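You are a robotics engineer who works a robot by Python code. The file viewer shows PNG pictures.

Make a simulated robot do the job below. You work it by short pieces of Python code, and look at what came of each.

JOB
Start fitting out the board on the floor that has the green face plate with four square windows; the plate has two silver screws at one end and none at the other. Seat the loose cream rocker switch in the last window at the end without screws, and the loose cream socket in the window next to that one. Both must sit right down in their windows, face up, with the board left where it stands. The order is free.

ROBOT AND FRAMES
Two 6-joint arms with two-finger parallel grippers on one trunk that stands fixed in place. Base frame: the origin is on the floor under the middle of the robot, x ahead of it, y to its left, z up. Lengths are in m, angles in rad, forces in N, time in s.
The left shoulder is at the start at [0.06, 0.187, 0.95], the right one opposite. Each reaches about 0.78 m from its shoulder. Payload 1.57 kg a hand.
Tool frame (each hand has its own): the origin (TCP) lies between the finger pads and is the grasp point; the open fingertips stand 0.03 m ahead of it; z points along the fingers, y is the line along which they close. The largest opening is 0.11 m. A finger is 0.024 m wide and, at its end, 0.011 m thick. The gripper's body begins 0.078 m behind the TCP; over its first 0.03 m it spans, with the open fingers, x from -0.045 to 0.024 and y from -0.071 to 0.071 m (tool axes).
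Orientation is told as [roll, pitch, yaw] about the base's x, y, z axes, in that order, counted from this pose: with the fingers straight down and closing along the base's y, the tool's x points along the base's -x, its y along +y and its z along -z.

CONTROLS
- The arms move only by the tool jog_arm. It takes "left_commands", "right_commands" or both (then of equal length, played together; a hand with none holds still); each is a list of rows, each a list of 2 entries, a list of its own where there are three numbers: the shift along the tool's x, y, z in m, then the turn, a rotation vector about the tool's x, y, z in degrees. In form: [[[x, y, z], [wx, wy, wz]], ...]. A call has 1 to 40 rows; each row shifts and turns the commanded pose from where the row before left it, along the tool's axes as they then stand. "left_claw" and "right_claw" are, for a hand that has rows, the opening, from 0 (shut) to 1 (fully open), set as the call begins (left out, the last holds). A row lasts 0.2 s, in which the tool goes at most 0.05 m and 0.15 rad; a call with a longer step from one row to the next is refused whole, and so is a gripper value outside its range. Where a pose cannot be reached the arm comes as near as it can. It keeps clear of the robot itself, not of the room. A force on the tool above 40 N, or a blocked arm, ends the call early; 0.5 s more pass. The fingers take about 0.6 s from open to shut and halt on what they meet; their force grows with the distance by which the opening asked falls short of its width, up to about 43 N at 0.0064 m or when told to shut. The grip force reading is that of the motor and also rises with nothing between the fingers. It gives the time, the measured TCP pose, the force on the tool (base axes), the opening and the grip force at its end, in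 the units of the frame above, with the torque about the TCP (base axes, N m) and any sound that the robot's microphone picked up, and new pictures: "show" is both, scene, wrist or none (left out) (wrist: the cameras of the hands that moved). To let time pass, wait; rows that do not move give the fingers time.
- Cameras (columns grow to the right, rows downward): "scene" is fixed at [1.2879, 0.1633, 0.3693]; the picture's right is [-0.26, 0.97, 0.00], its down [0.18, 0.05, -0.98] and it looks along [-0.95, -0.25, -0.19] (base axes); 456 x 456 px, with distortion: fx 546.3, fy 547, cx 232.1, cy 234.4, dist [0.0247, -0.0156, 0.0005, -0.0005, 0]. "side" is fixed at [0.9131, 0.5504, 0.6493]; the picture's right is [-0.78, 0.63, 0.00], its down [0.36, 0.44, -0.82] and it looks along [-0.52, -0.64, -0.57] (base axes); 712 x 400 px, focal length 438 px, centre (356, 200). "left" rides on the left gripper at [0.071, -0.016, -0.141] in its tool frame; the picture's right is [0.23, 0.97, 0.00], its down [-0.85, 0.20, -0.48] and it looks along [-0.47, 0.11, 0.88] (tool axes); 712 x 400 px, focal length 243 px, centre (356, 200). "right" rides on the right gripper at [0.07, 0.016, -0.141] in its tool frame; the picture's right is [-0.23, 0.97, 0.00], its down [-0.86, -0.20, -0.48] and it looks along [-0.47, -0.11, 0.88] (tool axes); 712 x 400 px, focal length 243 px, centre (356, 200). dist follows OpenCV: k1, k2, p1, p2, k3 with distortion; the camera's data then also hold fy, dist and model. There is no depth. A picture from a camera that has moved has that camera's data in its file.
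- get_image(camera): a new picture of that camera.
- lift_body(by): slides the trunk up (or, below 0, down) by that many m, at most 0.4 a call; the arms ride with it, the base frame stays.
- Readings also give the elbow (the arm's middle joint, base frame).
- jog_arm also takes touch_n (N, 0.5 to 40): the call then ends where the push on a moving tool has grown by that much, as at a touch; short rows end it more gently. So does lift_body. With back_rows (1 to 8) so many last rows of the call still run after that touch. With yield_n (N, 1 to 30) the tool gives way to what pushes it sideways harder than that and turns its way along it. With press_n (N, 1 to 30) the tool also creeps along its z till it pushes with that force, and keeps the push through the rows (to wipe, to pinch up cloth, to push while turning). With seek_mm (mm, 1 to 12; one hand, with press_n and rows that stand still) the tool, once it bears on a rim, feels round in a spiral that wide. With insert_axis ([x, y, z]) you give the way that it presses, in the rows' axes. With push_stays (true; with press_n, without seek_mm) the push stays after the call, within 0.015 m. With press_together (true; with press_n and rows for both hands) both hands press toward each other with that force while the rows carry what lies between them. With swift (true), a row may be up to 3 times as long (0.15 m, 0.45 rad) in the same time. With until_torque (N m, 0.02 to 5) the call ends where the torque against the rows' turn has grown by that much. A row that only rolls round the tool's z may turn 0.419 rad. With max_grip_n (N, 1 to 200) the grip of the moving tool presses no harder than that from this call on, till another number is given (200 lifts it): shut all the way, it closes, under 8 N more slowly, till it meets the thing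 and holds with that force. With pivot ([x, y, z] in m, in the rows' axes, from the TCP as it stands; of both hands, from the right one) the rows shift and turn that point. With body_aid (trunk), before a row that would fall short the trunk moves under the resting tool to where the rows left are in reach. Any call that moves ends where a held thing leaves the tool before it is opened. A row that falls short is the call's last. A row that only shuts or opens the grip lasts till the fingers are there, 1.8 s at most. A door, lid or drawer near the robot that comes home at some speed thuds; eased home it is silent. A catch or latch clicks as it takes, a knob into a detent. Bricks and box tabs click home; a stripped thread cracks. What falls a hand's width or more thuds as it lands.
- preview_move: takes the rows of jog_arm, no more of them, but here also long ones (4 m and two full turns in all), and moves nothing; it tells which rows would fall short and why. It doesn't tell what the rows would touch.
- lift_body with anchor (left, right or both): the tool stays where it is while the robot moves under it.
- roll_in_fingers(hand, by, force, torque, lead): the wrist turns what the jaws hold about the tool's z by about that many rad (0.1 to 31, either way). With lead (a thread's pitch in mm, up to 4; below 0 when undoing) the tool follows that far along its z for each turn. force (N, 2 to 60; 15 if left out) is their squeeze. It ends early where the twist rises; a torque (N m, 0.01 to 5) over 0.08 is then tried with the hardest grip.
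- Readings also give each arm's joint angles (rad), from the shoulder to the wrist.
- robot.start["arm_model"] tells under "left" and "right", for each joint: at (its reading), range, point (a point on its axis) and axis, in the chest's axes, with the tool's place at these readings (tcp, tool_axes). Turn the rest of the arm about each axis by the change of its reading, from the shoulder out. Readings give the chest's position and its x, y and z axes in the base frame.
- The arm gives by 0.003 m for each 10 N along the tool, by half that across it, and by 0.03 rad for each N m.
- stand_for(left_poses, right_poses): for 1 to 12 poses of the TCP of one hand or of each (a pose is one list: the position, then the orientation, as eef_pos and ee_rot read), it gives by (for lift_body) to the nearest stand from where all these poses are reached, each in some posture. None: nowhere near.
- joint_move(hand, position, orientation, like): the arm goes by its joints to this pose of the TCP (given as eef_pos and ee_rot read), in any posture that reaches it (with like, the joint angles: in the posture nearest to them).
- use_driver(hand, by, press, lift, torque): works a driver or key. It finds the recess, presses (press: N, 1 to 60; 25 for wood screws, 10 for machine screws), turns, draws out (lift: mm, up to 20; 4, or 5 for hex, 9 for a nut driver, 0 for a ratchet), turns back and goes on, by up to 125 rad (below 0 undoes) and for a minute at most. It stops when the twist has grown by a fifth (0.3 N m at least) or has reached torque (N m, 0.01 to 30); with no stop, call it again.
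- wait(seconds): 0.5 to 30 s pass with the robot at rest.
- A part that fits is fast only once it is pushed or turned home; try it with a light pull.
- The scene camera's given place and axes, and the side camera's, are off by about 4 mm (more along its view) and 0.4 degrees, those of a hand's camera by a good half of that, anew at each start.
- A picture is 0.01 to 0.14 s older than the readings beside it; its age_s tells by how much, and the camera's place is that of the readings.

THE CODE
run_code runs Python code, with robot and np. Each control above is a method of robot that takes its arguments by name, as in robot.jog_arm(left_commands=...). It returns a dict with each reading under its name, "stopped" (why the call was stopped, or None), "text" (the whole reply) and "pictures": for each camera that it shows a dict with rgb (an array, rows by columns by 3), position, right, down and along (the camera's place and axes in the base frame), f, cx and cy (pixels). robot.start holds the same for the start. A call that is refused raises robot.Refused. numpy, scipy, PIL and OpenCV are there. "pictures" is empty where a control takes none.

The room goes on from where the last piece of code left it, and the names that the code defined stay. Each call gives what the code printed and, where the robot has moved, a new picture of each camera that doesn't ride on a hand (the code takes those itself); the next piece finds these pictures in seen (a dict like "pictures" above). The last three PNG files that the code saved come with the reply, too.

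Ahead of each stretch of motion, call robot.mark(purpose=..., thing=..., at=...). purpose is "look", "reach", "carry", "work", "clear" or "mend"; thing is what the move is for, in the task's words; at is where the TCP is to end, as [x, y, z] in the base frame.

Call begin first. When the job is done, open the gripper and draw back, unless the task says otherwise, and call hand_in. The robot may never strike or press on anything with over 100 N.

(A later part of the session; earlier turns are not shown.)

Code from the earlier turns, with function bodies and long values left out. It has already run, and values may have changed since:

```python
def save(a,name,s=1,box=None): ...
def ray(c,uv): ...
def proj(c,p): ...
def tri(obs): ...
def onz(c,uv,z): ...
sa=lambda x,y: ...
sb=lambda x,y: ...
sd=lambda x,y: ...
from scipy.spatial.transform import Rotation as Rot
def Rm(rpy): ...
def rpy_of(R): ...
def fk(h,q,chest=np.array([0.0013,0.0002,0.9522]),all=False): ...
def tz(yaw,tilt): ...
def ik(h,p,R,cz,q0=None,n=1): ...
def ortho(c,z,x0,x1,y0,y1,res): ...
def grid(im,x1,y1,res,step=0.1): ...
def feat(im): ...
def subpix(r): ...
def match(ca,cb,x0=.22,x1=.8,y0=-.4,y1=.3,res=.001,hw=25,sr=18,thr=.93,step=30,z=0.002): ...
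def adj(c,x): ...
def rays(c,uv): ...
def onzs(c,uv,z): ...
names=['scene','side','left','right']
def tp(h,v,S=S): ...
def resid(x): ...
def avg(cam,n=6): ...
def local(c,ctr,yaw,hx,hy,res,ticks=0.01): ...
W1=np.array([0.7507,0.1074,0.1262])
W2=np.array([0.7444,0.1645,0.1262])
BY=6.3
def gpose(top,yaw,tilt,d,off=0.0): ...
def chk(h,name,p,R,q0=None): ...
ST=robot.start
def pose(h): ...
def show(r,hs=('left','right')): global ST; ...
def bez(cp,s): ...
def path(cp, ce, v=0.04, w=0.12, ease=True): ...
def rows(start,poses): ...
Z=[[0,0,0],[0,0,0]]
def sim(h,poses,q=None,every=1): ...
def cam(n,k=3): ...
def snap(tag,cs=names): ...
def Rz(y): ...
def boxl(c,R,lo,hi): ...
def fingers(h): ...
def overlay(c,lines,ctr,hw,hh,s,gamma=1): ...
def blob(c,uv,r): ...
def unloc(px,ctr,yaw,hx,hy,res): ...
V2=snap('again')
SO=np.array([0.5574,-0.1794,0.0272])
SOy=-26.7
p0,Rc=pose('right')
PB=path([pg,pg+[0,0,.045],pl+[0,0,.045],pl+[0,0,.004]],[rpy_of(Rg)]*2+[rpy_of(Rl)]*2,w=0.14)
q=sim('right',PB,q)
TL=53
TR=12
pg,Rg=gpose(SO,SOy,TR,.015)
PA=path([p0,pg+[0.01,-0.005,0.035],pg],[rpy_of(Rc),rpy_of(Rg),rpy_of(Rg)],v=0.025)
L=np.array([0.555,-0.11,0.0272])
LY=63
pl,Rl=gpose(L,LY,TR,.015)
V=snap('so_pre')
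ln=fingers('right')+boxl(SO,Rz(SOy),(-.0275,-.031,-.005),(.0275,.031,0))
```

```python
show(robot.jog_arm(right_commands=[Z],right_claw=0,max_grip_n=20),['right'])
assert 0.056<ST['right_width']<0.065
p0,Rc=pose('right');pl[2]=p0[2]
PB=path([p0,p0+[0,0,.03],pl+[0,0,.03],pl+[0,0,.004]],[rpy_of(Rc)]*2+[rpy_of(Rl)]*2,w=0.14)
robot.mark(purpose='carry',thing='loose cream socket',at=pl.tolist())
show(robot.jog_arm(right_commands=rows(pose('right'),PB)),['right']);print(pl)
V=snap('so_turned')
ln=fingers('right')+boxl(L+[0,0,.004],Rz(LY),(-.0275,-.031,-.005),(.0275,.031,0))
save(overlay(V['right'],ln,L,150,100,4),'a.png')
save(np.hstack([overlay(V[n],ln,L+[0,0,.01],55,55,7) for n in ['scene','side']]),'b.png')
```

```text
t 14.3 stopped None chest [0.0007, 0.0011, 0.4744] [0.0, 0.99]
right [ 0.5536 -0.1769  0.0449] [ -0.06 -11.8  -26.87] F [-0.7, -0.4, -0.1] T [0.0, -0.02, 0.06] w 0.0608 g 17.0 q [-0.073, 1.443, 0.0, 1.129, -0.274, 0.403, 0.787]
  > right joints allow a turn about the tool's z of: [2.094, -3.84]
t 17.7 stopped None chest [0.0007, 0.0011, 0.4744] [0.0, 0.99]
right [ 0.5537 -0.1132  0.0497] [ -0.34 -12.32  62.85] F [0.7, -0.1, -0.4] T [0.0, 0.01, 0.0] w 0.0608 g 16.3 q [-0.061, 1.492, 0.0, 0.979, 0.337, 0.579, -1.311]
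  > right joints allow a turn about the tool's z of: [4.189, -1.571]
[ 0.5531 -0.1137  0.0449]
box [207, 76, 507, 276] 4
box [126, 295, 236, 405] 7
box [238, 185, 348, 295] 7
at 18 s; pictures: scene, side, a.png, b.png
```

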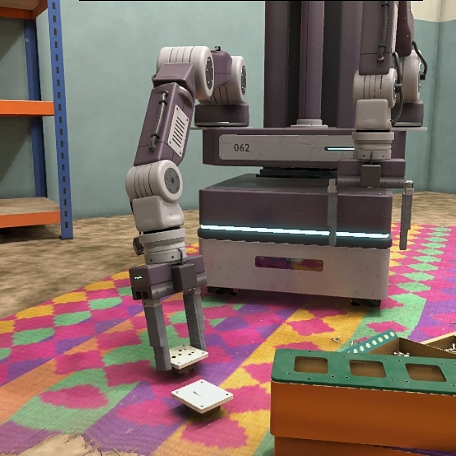

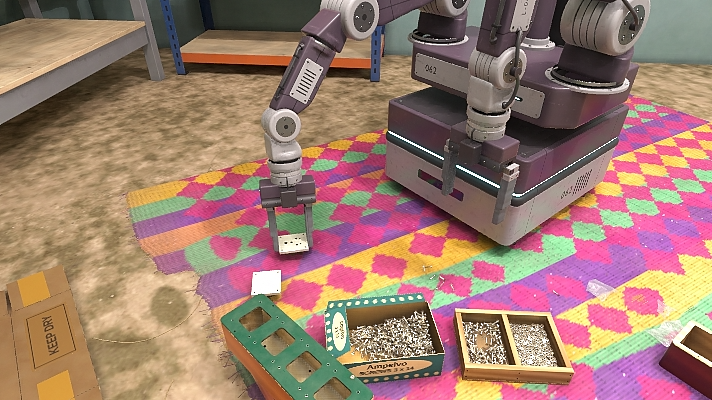

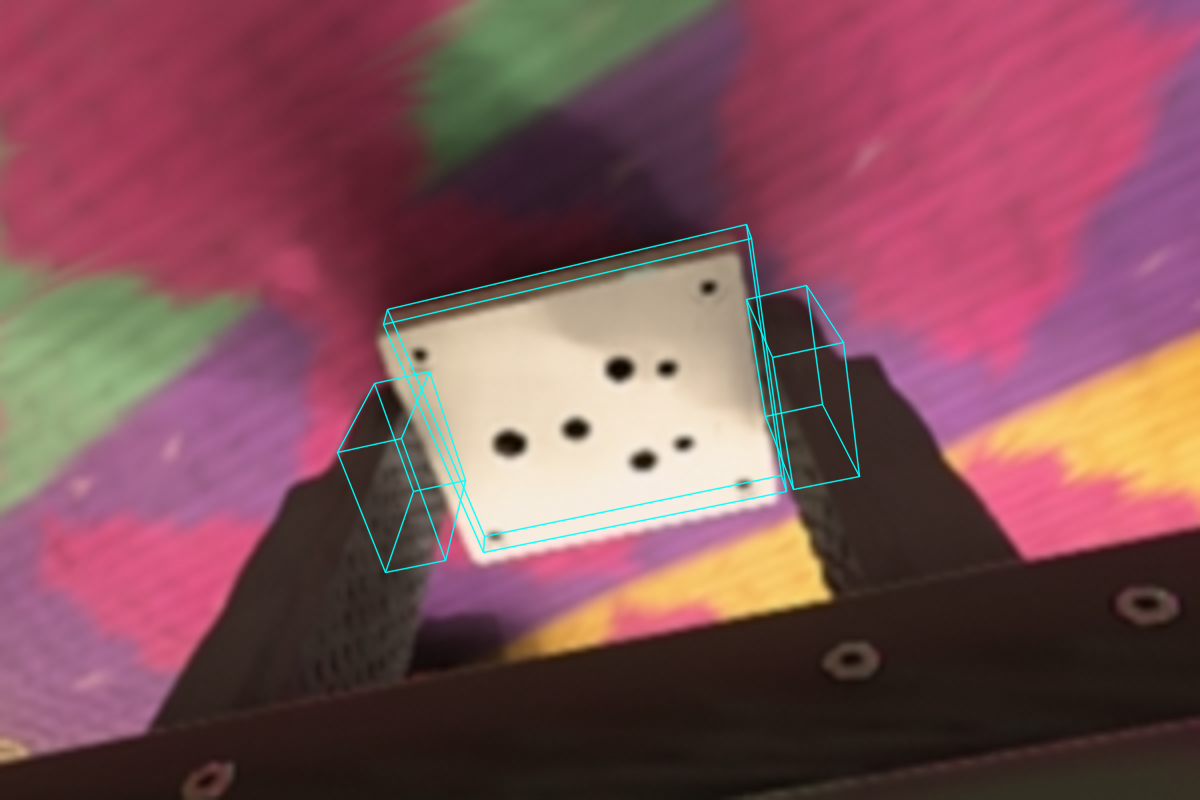

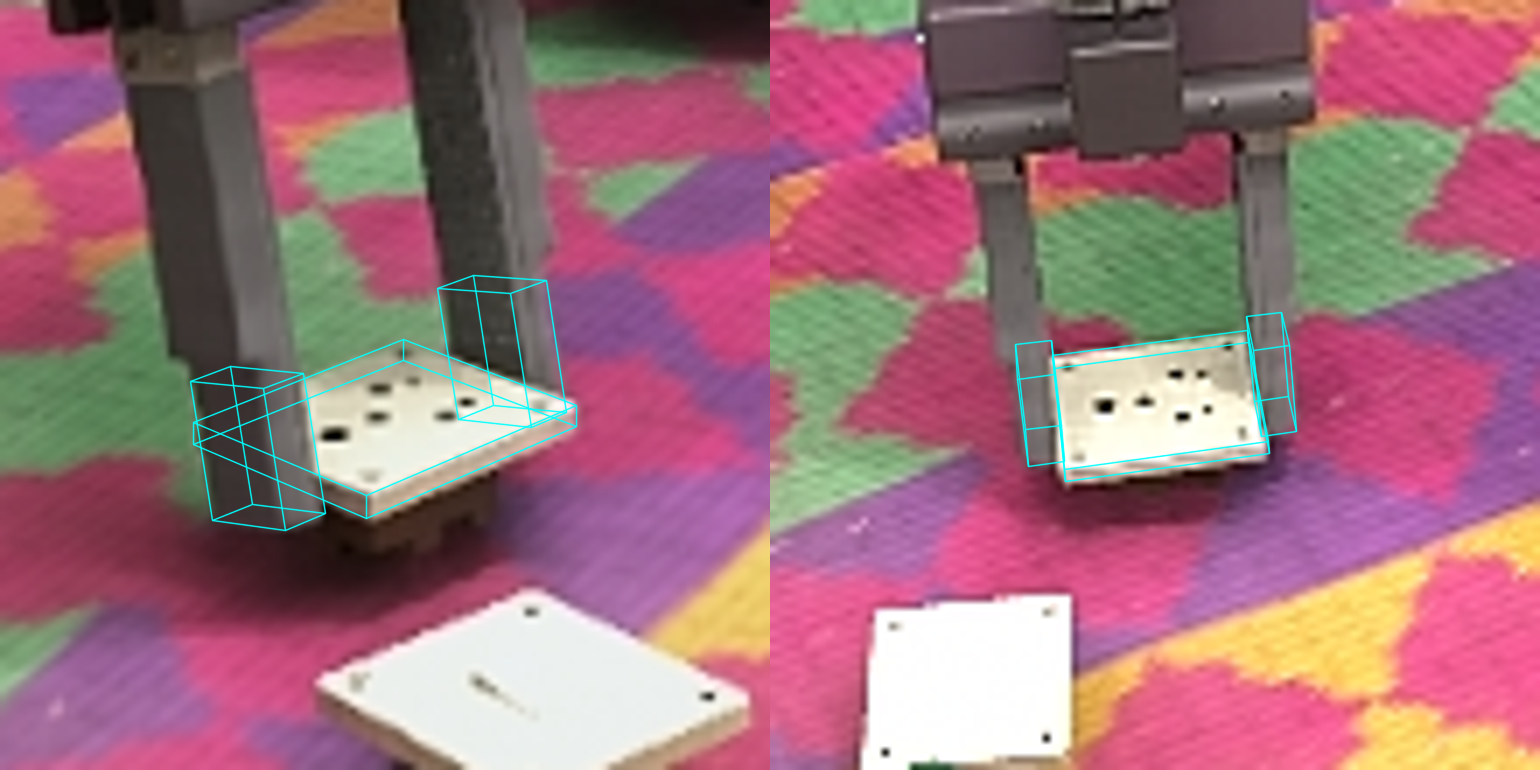

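```python
def line(h,d,n):
    R=pose(h)[1];return [[(R.T@np.array(d)/n).tolist(),[0,0,0]] for _ in range(n)]
show(robot.jog_arm(right_commands=line('right',[0,0,-0.0055],3),touch_n=2.5),['right'])
PARK=np.array([0.48,-0.32,0.19])
robot.mark(purpose='clear',thing='loose cream socket',at=PARK.tolist())
show(robot.jog_arm(right_commands=[Z],right_claw=0.8),['right'])
V=snap('so_down')
save(np.hstack([local(V[n],L,LY-90,.04,.04,.0002) for n in names]),'a.png')
TL=53;DG=0.013
pg,Rg=gpose(L,LY-90,TL,DG)
ph=pg+[-0.008,0.004,0.028]
q0=np.array(ST['left_joint angles']);q1=chk('left','hover',ph,Rg)
CH=np.array(ST['chest position'])
print(fk('left',q0,CH)[0],pose('left')[0])
def jpath(h,q0,q1,n,start,end):
    k=np.arange(n);sp=np.minimum(1,np.minimum(k+1,n-k)/3.);u=np.cumsum(sp)/sp.sum()
    a,b=fk(h,q0,CH),fk(h,q1,CH)
    d0,d1=start[0]-a[0],end[0]-b[0];r0,r1=[Rot.from_matrix(x[1]@y[1].T).as_rotvec() for x,y in((start,a),(end,b))]
    out=[]
    for s in u:
        p,R=fk(h,q0+(q1-q0)*s,CH);out.append((p+d0*(1-s)+d1*s,(Rot.from_rotvec(r0*(1-s)+r1*s)*Rot.from_matrix(R)).as_matrix()))
    return out
PL=jpath('left',q0,q1,13,pose('left'),(ph,Rg))
sim('left',PL)
p0,Rc=pose('right')
PR=path([p0,p0+[0,0,.10],PARK],[rpy_of(Rc),rpy_of(Rc),[0,0,np.radians(30)]],v=0.045)
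sim('right',PR)
rl,rr=rows(pose('left'),PL),rows(pose('right'),PR)
print(max(np.linalg.norm(r[0]) for r in rl),max(np.linalg.norm(r[1]) for r in rl))
```

```text
t 18.9 stopped stopped in row 3 (right hand): the force on the tool changed by as much as was asked; the commanded pose now lies on the row's line, as far along as the tool got chest [0.0007, 0.0011, 0.4744] [0.0, 0.99]
right [ 0.5531 -0.1135  0.0454] [ -0.34 -12.32  62.85] F [0.1, -0.1, 2.0] T [0.02, 0.02, -0.02] w 0.0608 g 16.3 q [-0.059, 1.506, 0.0, 0.965, 0.337, 0.579, -1.312]
  > right joints allow a turn about the tool's z of: [4.189, -1.571]
  > stopped in row 3 (right hand): the force on the tool changed by as much as was asked; the commanded pose now lies on the row's line, as far along as the tool got
t 19.5 stopped None chest [0.0007, 0.0011, 0.4744] [0.0, 0.99]
right [ 0.5538 -0.1138  0.0448] [ -0.23 -12.32  62.91] F [0.0, 0.0, -0.7] T [0.0, 0.01, -0.04] w 0.0882 g 0.0 q [-0.059, 1.511, 0.0, 0.953, 0.332, 0.586, -1.307]
  > right joints allow a turn about the tool's z of: [4.189, -1.571]
left hover tcp [ 0.535 -0.1    0.07 ] q [-0.58  1.5   0.    1.47  0.13 -0.76 -0.03] err 0.0000 wd 0.443 cam [ 0.396 -0.029  0.098]
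[0.3076 0.1549 0.1908] [0.3078 0.1529 0.1926]
0 [0.32  0.148 0.188] [-0.15  0.66  0.    2.4   0.03  0.06  0.11] dq 0.03 
1 [0.344 0.136 0.178] [-0.18  0.71  0.    2.34  0.2   0.01 -0.07] dq 0.18 
2 [0.378 0.117 0.163] [-0.22  0.79  0.    2.25 -0.   -0.07  0.13] dq 0.20 
3 [0.409 0.096 0.149] [-0.26  0.87  0.    2.17  0.02 -0.15  0.11] dq 0.09 
4 [0.437 0.073 0.136] [-0.3   0.95  0.    2.08  0.04 -0.22  0.09] dq 0.09 
5 [0.461 0.05  0.124] [-0.34  1.03  0.    1.99  0.05 -0.3   0.07] dq 0.09 
6 [0.483 0.025 0.112] [-0.38  1.11  0.    1.91  0.07 -0.38  0.05] dq 0.09 
7 [ 0.501 -0.001  0.102] [-0.42  1.19  0.    1.82  0.08 -0.45  0.04] dq 0.09 
8 [ 0.515 -0.026  0.092] [-0.46  1.27  0.    1.73  0.09 -0.53  0.02] dq 0.09 
9 [ 0.525 -0.051  0.084] [-0.5   1.35  0.    1.65  0.11 -0.61  0.01] dq 0.09 
10 [ 0.532 -0.076  0.076] [-0.54  1.43  0.    1.56  0.12 -0.69 -0.01] dq 0.09 
11 [ 0.534 -0.092  0.072] [-0.57  1.48  0.    1.5   0.13 -0.74 -0.02] dq 0.06 
12 [ 0.535 -0.1    0.07 ] [-0.58  1.5   0.    1.47  0.13 -0.76 -0.03] dq 0.03 
0 [ 0.553 -0.115  0.058] [-0.06  1.46  0.    1.02  0.34  0.58 -1.31] dq 0.07 
1 [ 0.551 -0.123  0.084] [-0.05  1.36  0.    1.13  0.33  0.57 -1.3 ] dq 0.11 
2 [ 0.542 -0.146  0.115] [-0.01  1.23  0.    1.27  0.29  0.56 -1.24] dq 0.14 
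3 [ 0.531 -0.177  0.139] [ 0.04  1.14  0.    1.37  0.23  0.56 -1.15] dq 0.10 
4 [ 0.519 -0.211  0.156] [ 0.1   1.07  0.    1.44  0.17  0.57 -1.06] dq 0.09 
5 [ 0.506 -0.247  0.17 ] [ 0.17  1.02  0.    1.48  0.1   0.59 -0.98] dq 0.09 
6 [ 0.493 -0.284  0.181] [ 0.24  0.99  0.    1.5   0.05  0.63 -0.9 ] dq 0.08 
7 [ 0.484 -0.308  0.187] [ 0.28  0.98  0.    1.49  0.01  0.67 -0.85] dq 0.05 
8 [ 0.48 -0.32  0.19] [ 0.31  0.97  0.    1.48 -0.    0.69 -0.83] dq 0.02 
0.04130553471923887 5.438331440209844
at 20 s; pictures: scene, side, a.png
```

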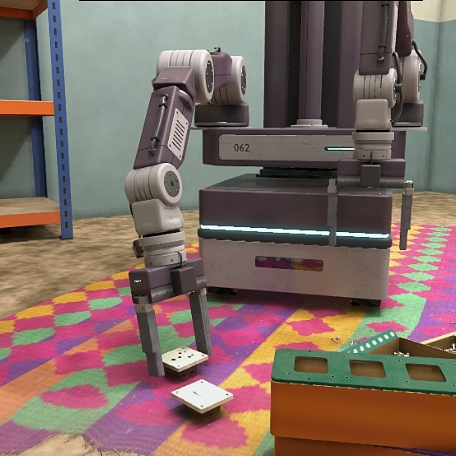

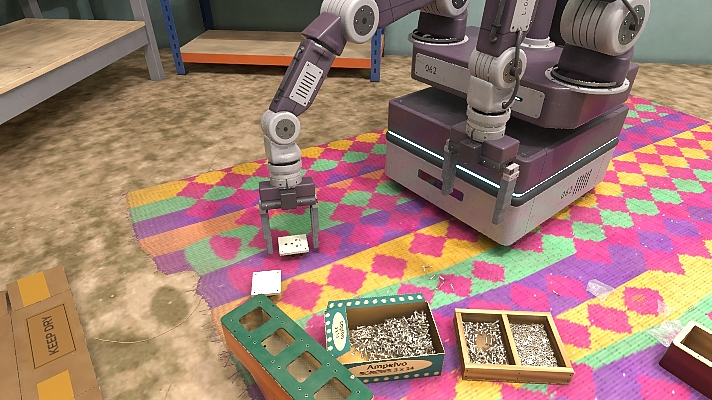

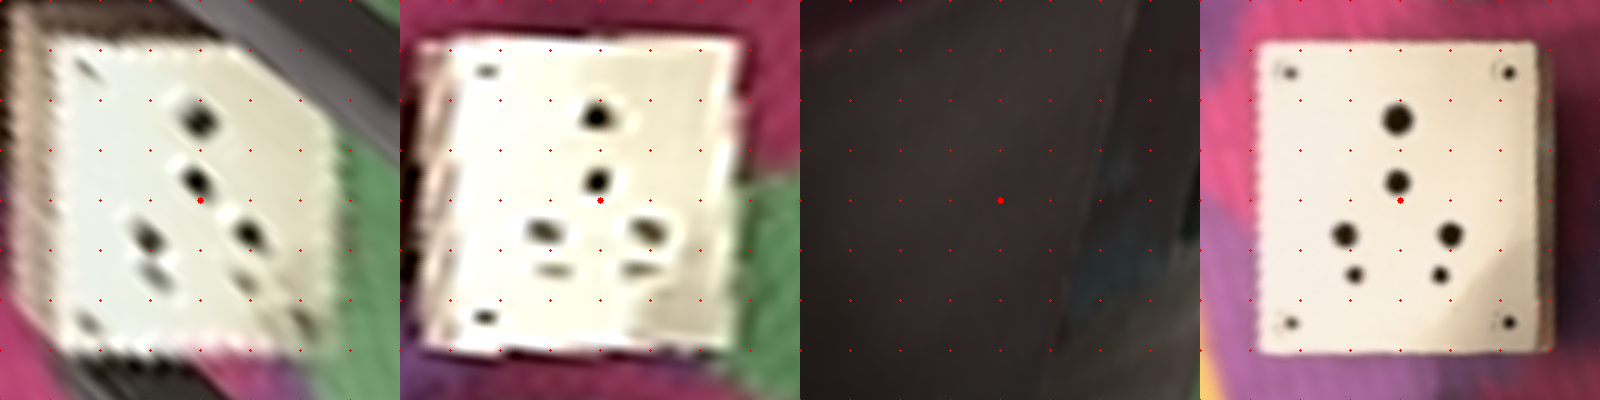

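```python
show(robot.jog_arm(right_commands=rr),['right'])
pv=robot.preview_move(left_commands=rl)['text'];print(pv)
assert 'every row' in pv
robot.mark(purpose='reach',thing='loose cream socket',at=pg.tolist())
show(robot.jog_arm(left_commands=rl,left_claw=0.75),['left']);print(ph)
V=snap('L_hover')
L=L+Rz(LY-90)@[0.0006,0.0005,0]
def modl(top,R): return boxl(top,R,(-.031,-.0275,-.005),(.031,.0275,0))
ln=fingers('left')+modl(L,Rz(LY-90))
save(overlay(V['left'],ln,L,150,100,5,.7)[::-1,::-1].copy(),'a.png')
save(np.hstack([overlay(V[n],ln,L+[0,0,.02],55,55,7) for n in ['scene','side']]),'b.png')
save(V['left']['rgb'][::-1,::-1].copy(),'c.png',2)
```

```text
t 21.8 stopped None chest [0.0007, 0.001, 0.4744] [0.0, 0.99]
right [ 0.4815 -0.3183  0.1902] [-0.23  0.06 30.19] F [0.5, -0.2, -1.2] T [0.04, -0.02, -0.02] w 0.0882 g 0.1 q [0.3, 0.976, 0.0, 1.478, -0.005, 0.686, -0.822]
  > right joints allow a turn about the tool's z of: [3.84, -2.094]
every row is in reach
t 25.0 stopped None chest [0.0007, 0.0008, 0.4744] [0.0, 0.99]
left [ 0.5343 -0.0992  0.0684] [  0.11 -53.   -27.1 ] F [-0.3, -0.2, 0.7] T [0.01, 0.05, -0.01] w 0.0831 g 0.1 q [-0.583, 1.511, 0.0, 1.464, 0.131, -0.761, -0.028]
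  > left joints allow a turn about the tool's z of: [2.967, -2.967]
[ 0.5348 -0.0998  0.0698]
box [210, 49, 510, 249] 5
box [126, 289, 236, 399] 7
box [238, 181, 348, 291] 7
at 25 s; pictures: scene, side, a.png, b.png, c.png
```

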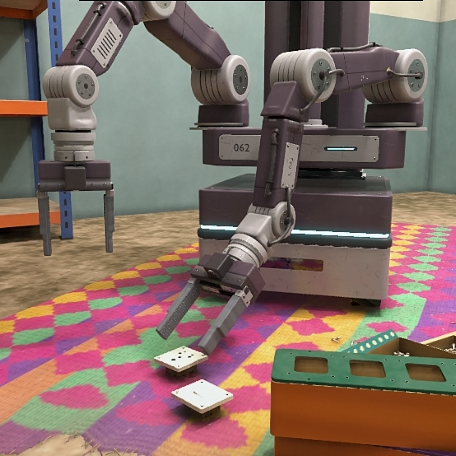

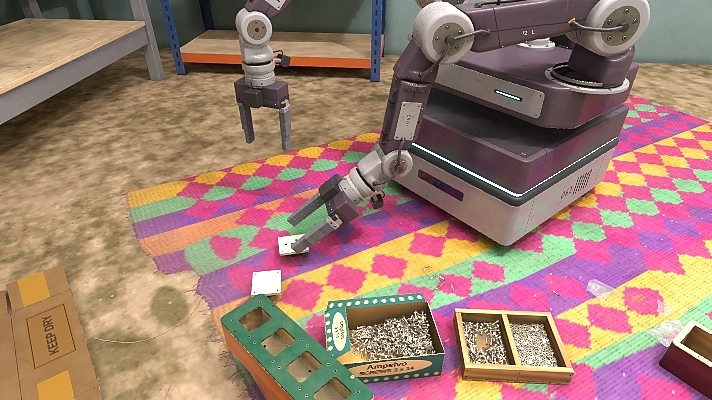

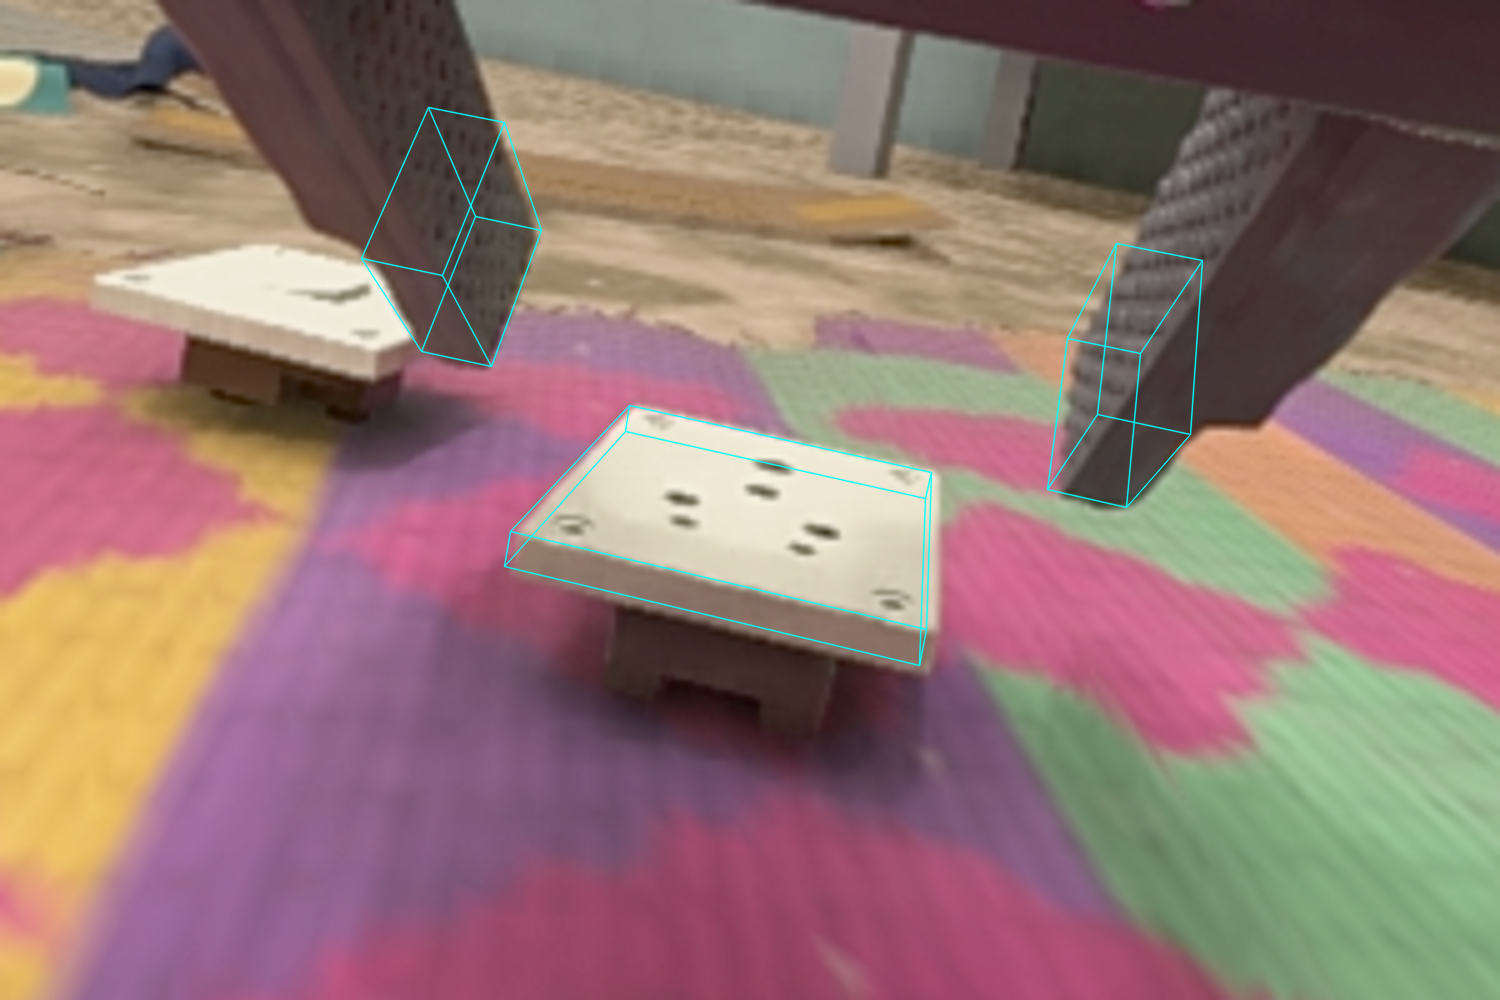

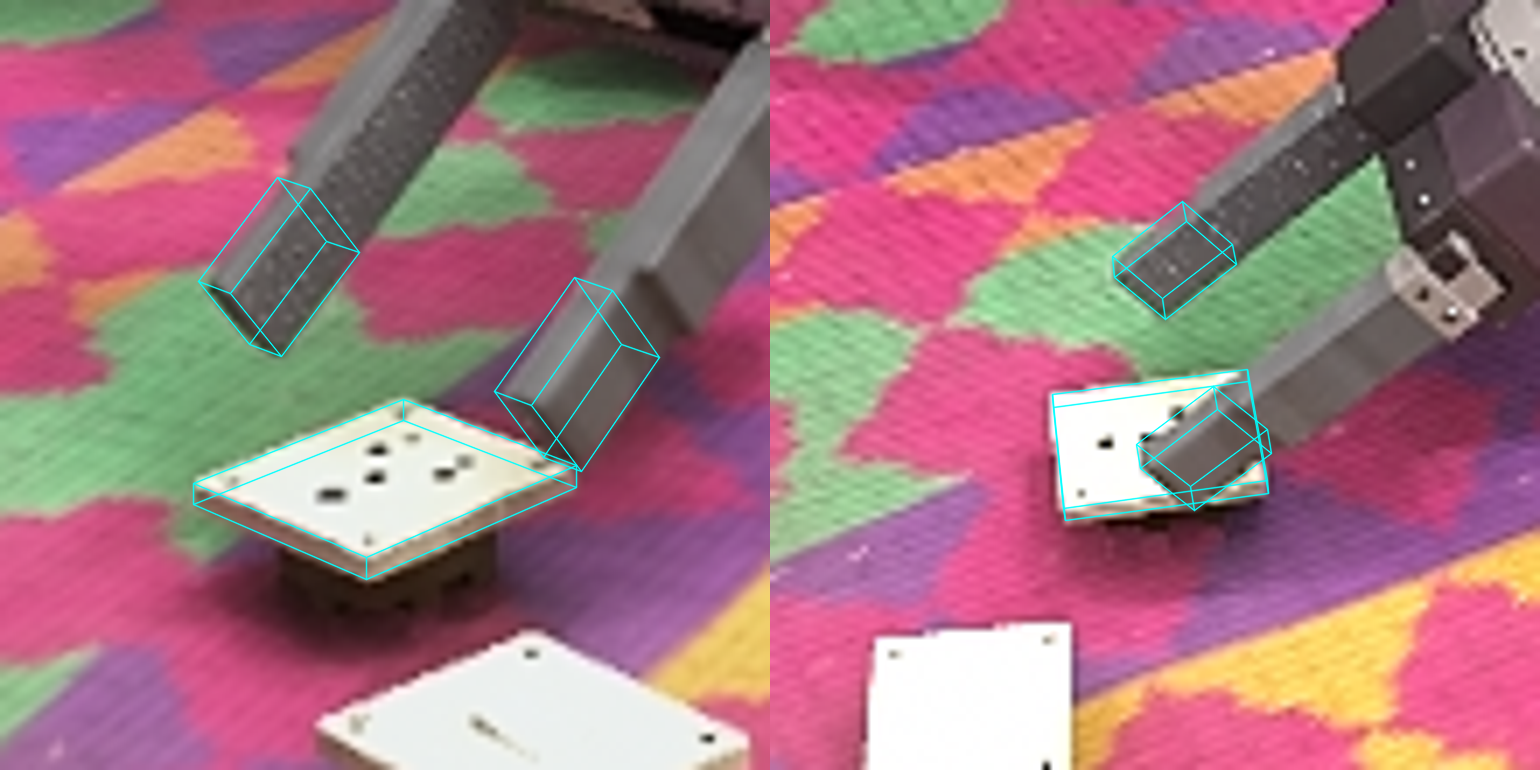

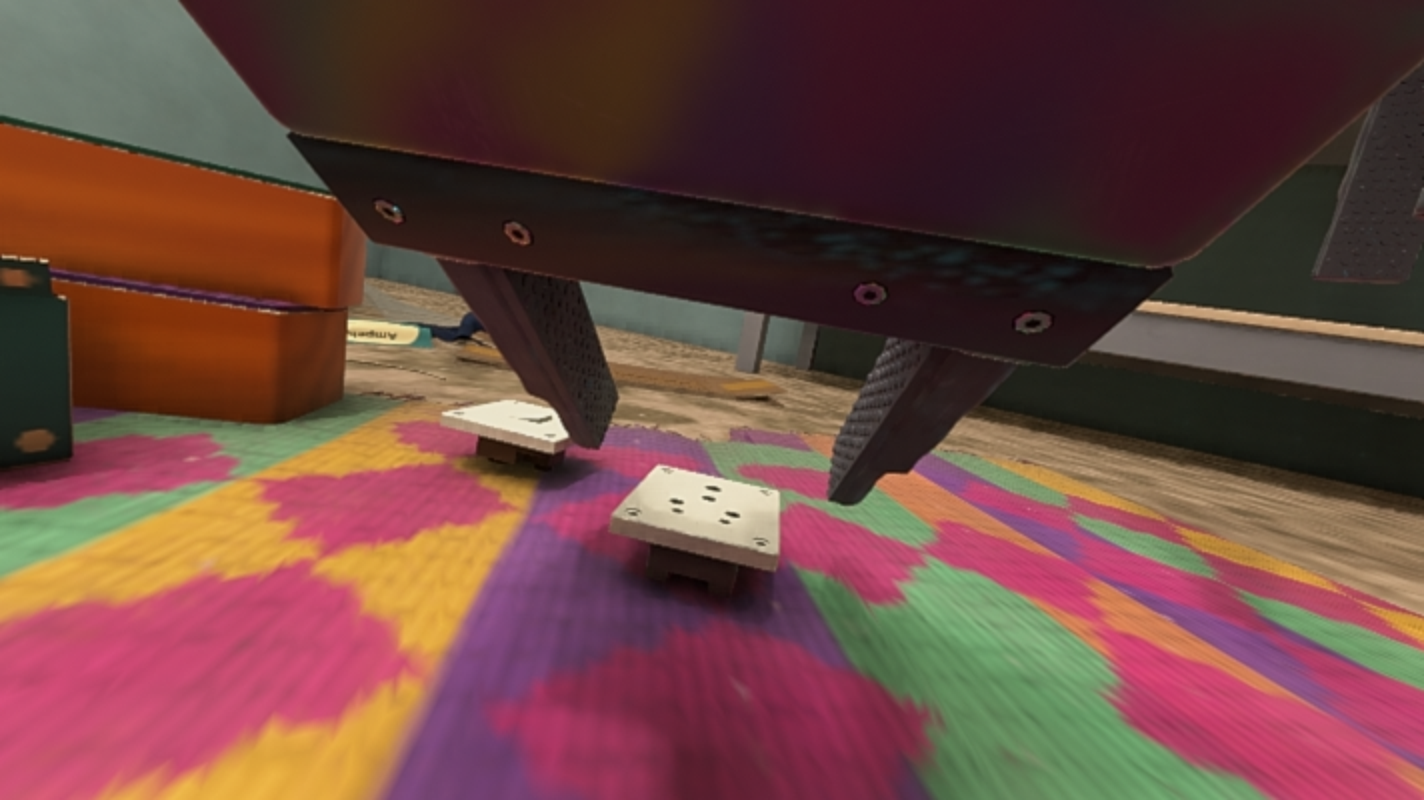

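```python
DG=0.0125
pg,Rg=gpose(L,LY-90,TL,DG)
p0,Rc=pose('left')
show(robot.jog_arm(left_commands=rows(pose('left'),path([p0,pg],[rpy_of(Rc),rpy_of(Rg)],v=0.018))),['left']);print(pg)
Vp=snap('L_pre')
show(robot.jog_arm(left_commands=[Z],left_claw=0,max_grip_n=25),['left'])
V=snap('L_grip')
ln=fingers('left')+modl(L,Rz(LY-90))
save(np.vstack([overlay(v['left'],ln,L,100,45,7,.6)[::-1,::-1] for v in (Vp,V)]),'a.png')
save(np.hstack([overlay(V[n],ln,L+[0,0,.0],45,45,8) for n in ['scene','side']]),'b.png')
```

```text
t 26.1 stopped None chest [0.0007, 0.0008, 0.4744] [0.0, 0.99]
left [ 0.5448 -0.1031  0.0427] [  0.11 -53.   -27.1 ] F [-0.3, 0.0, 0.2] T [-0.01, 0.03, 0.03] w 0.0831 g 0.0 q [-0.578, 1.616, 0.0, 1.304, 0.133, -0.703, -0.038]
  > left joints allow a turn about the tool's z of: [2.967, -2.967]
[ 0.5434 -0.1035  0.0423]
t 27.4 stopped None chest [0.0007, 0.0008, 0.4744] [0.0, 0.99]
left [ 0.5446 -0.103   0.043 ] [  0.06 -52.65 -27.16] F [0.1, -0.7, -0.5] T [0.0, 0.0, 0.0] w 0.0544 g 23.4 q [-0.578, 1.613, 0.0, 1.306, 0.133, -0.698, -0.038]
  > left joints allow a turn about the tool's z of: [2.967, -2.967]
box [255, 132, 455, 222] 7
box [254, 131, 454, 221] 7
box [136, 312, 226, 402] 8
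box [248, 198, 338, 288] 8
at 27 s; pictures: scene, side, a.png, b.png
```

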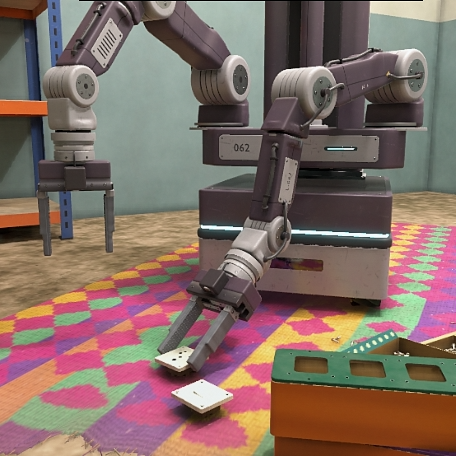

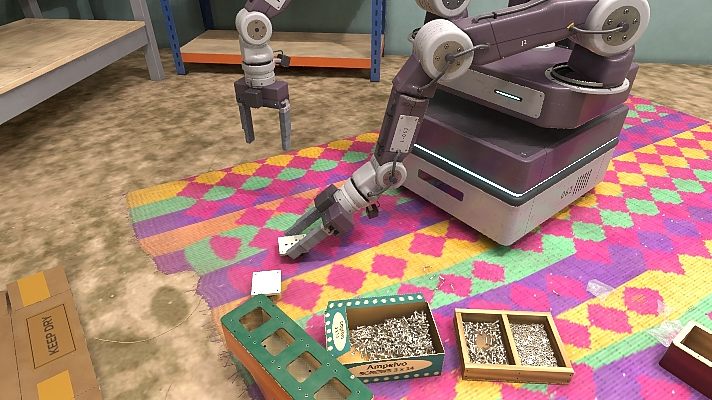

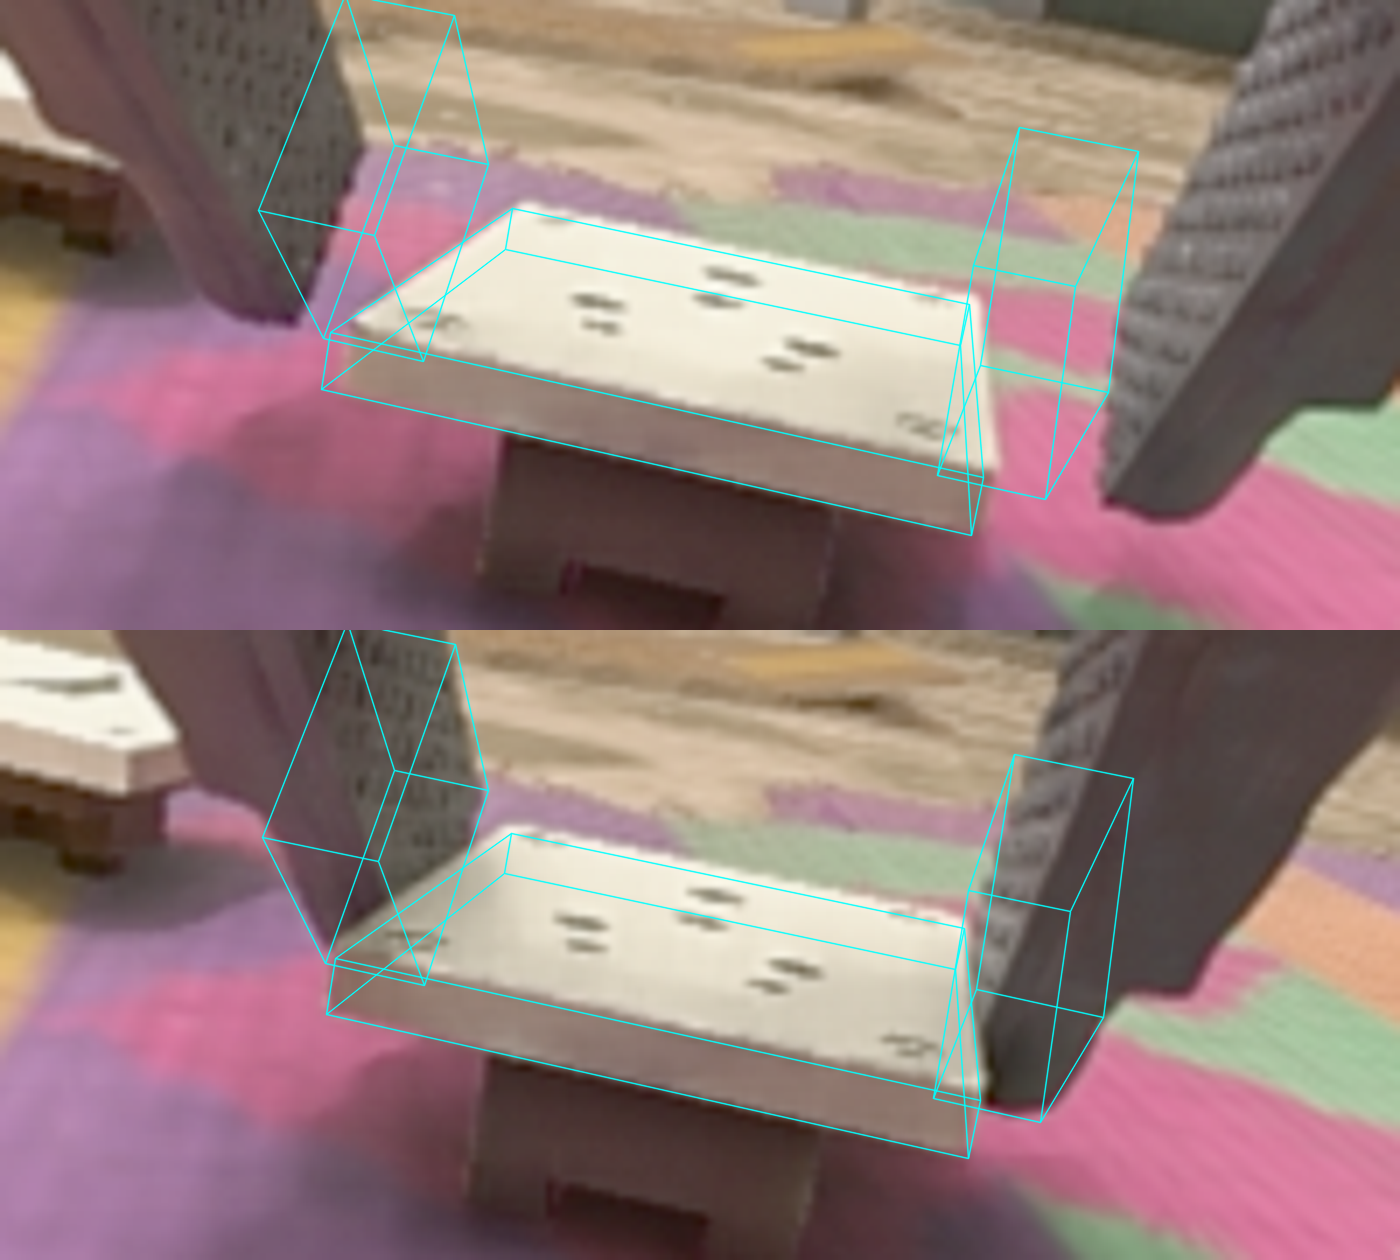

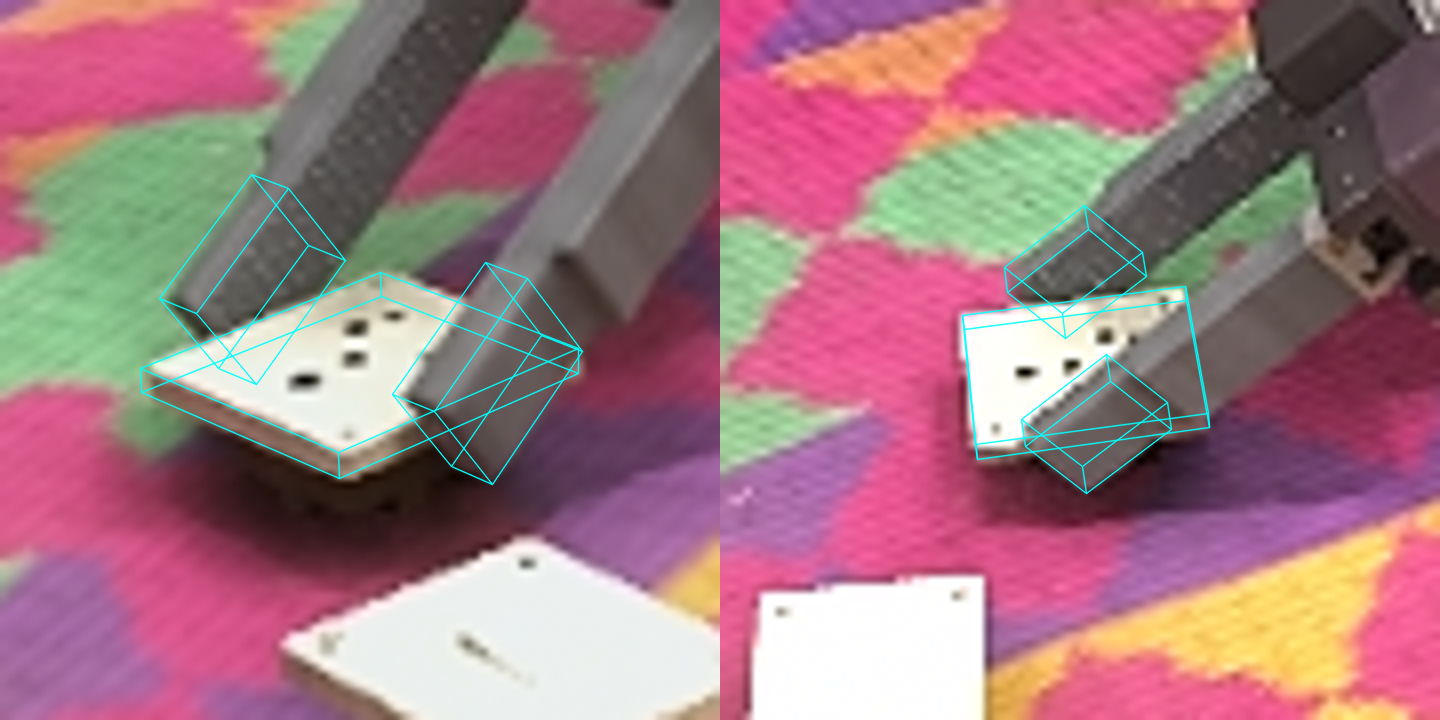

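```python
p0,Rc=pose('left')
MT=(Rc.T@(L-p0),Rc.T@Rz(np.degrees(ST['left_ee_rot'][2])));print(MT[0])
def tool_for(top,yaw=BY):
    R=Rz(yaw)@MT[1].T;return np.array(top)-R@MT[0],R
def modpose():
    p,R=pose('left');return p+R@MT[0],R@MT[1]
ph,Rh=tool_for(W2+[0,0,0.035])
PB=path([p0,p0+[0.015,0,.11],ph+[-0.05,-0.06,.06],ph],[rpy_of(Rc)]*2+[rpy_of(Rh)]*2,v=0.035)
sim('left',PB)
rl=rows(pose('left'),PB)
pv=robot.preview_move(left_commands=rl)['text'];print(pv)
assert 'every row' in pv
robot.mark(purpose='carry',thing='loose cream socket',at=tool_for(W2+[0,0,.013])[0].tolist())
show(robot.jog_arm(left_commands=rl),['left']);print(ph,np.degrees(rpy_of(Rh)))
V=snap('w2_hover')
def winl(W): return boxl(W,Rz(BY),(-.02,-.017,0),(.02,.017,0))
def bodyl(top,R): return boxl(top,R,(-.019,-.016,-.026),(.019,.016,-.02))
ln=modl(*modpose())+winl(W1)+winl(W2)
save(np.vstack([overlay(V['left'],l,W2+[0,0,.02],120,50,6,.6)[::-1,::-1] for l in (ln,[])]),'a.png')
save(np.hstack([overlay(V[n],ln,W2+[0,0,.02],50,50,7,.7) for n in ['scene','side']]),'b.png')
```

```text
[ 0.0046 -0.001   0.02  ]
0 [ 0.546 -0.102  0.054] [-0.57  1.57  0.    1.35  0.13 -0.7  -0.04] dq 0.04 
1 [ 0.552 -0.097  0.074] [-0.56  1.5   0.    1.42  0.13 -0.7  -0.04] dq 0.07 
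2 [ 0.563 -0.083  0.102] [-0.53  1.41  0.    1.49  0.14 -0.68 -0.04] dq 0.09 
3 [ 0.577 -0.064  0.125] [-0.5   1.34  0.    1.54  0.17 -0.66 -0.06] dq 0.07 
4 [ 0.592 -0.042  0.144] [-0.46  1.28  0.    1.57  0.2  -0.63 -0.07] dq 0.06 
5 [ 0.608 -0.018  0.16 ] [-0.42  1.24  0.    1.58  0.24 -0.6  -0.1 ] dq 0.04 
6 [0.624 0.007 0.173] [-0.37  1.21  0.    1.56  0.28 -0.56 -0.13] dq 0.04 
7 [0.641 0.033 0.184] [-0.33  1.19  0.    1.53  0.34 -0.51 -0.17] dq 0.05 
8 [0.659 0.06  0.192] [-0.28  1.19  0.    1.48  0.4  -0.47 -0.22] dq 0.06 
9 [0.676 0.087 0.196] [-0.23  1.21  0.    1.41  0.47 -0.42 -0.29] dq 0.07 
10 [0.695 0.114 0.197] [-0.19  1.24  0.    1.31  0.56 -0.36 -0.38] dq 0.10 
11 [0.713 0.141 0.191] [-0.14  1.3   0.    1.18  0.66 -0.3  -0.5 ] dq 0.13 
12 [0.726 0.157 0.183] [-0.11  1.36  0.    1.07  0.73 -0.26 -0.58] dq 0.11 
13 [0.731 0.164 0.177] [-0.09  1.4   0.    1.    0.77 -0.24 -0.63] dq 0.06 
every row is in reach
t 30.7 stopped None chest [0.0009, 0.001, 0.4744] [0.0, 0.99]
left [0.7289 0.1659 0.1773] [ -0.46 -52.94   6.82] F [0.5, -0.5, -0.2] T [-0.03, 0.0, -0.02] w 0.0544 g 23.3 q [-0.091, 1.398, 0.0, 1.021, 0.691, -0.251, -0.548]
  > left joints allow a turn about the tool's z of: [2.443, -3.665]
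[0.7313 0.164  0.177 ] [  0.0573 -52.6548   6.3   ]
box [235, 105, 475, 205] 6
box [235, 105, 475, 205] 6
box [318, 300, 418, 400] 7
box [227, 282, 327, 382] 7
at 31 s; pictures: scene, side, a.png, b.png
```

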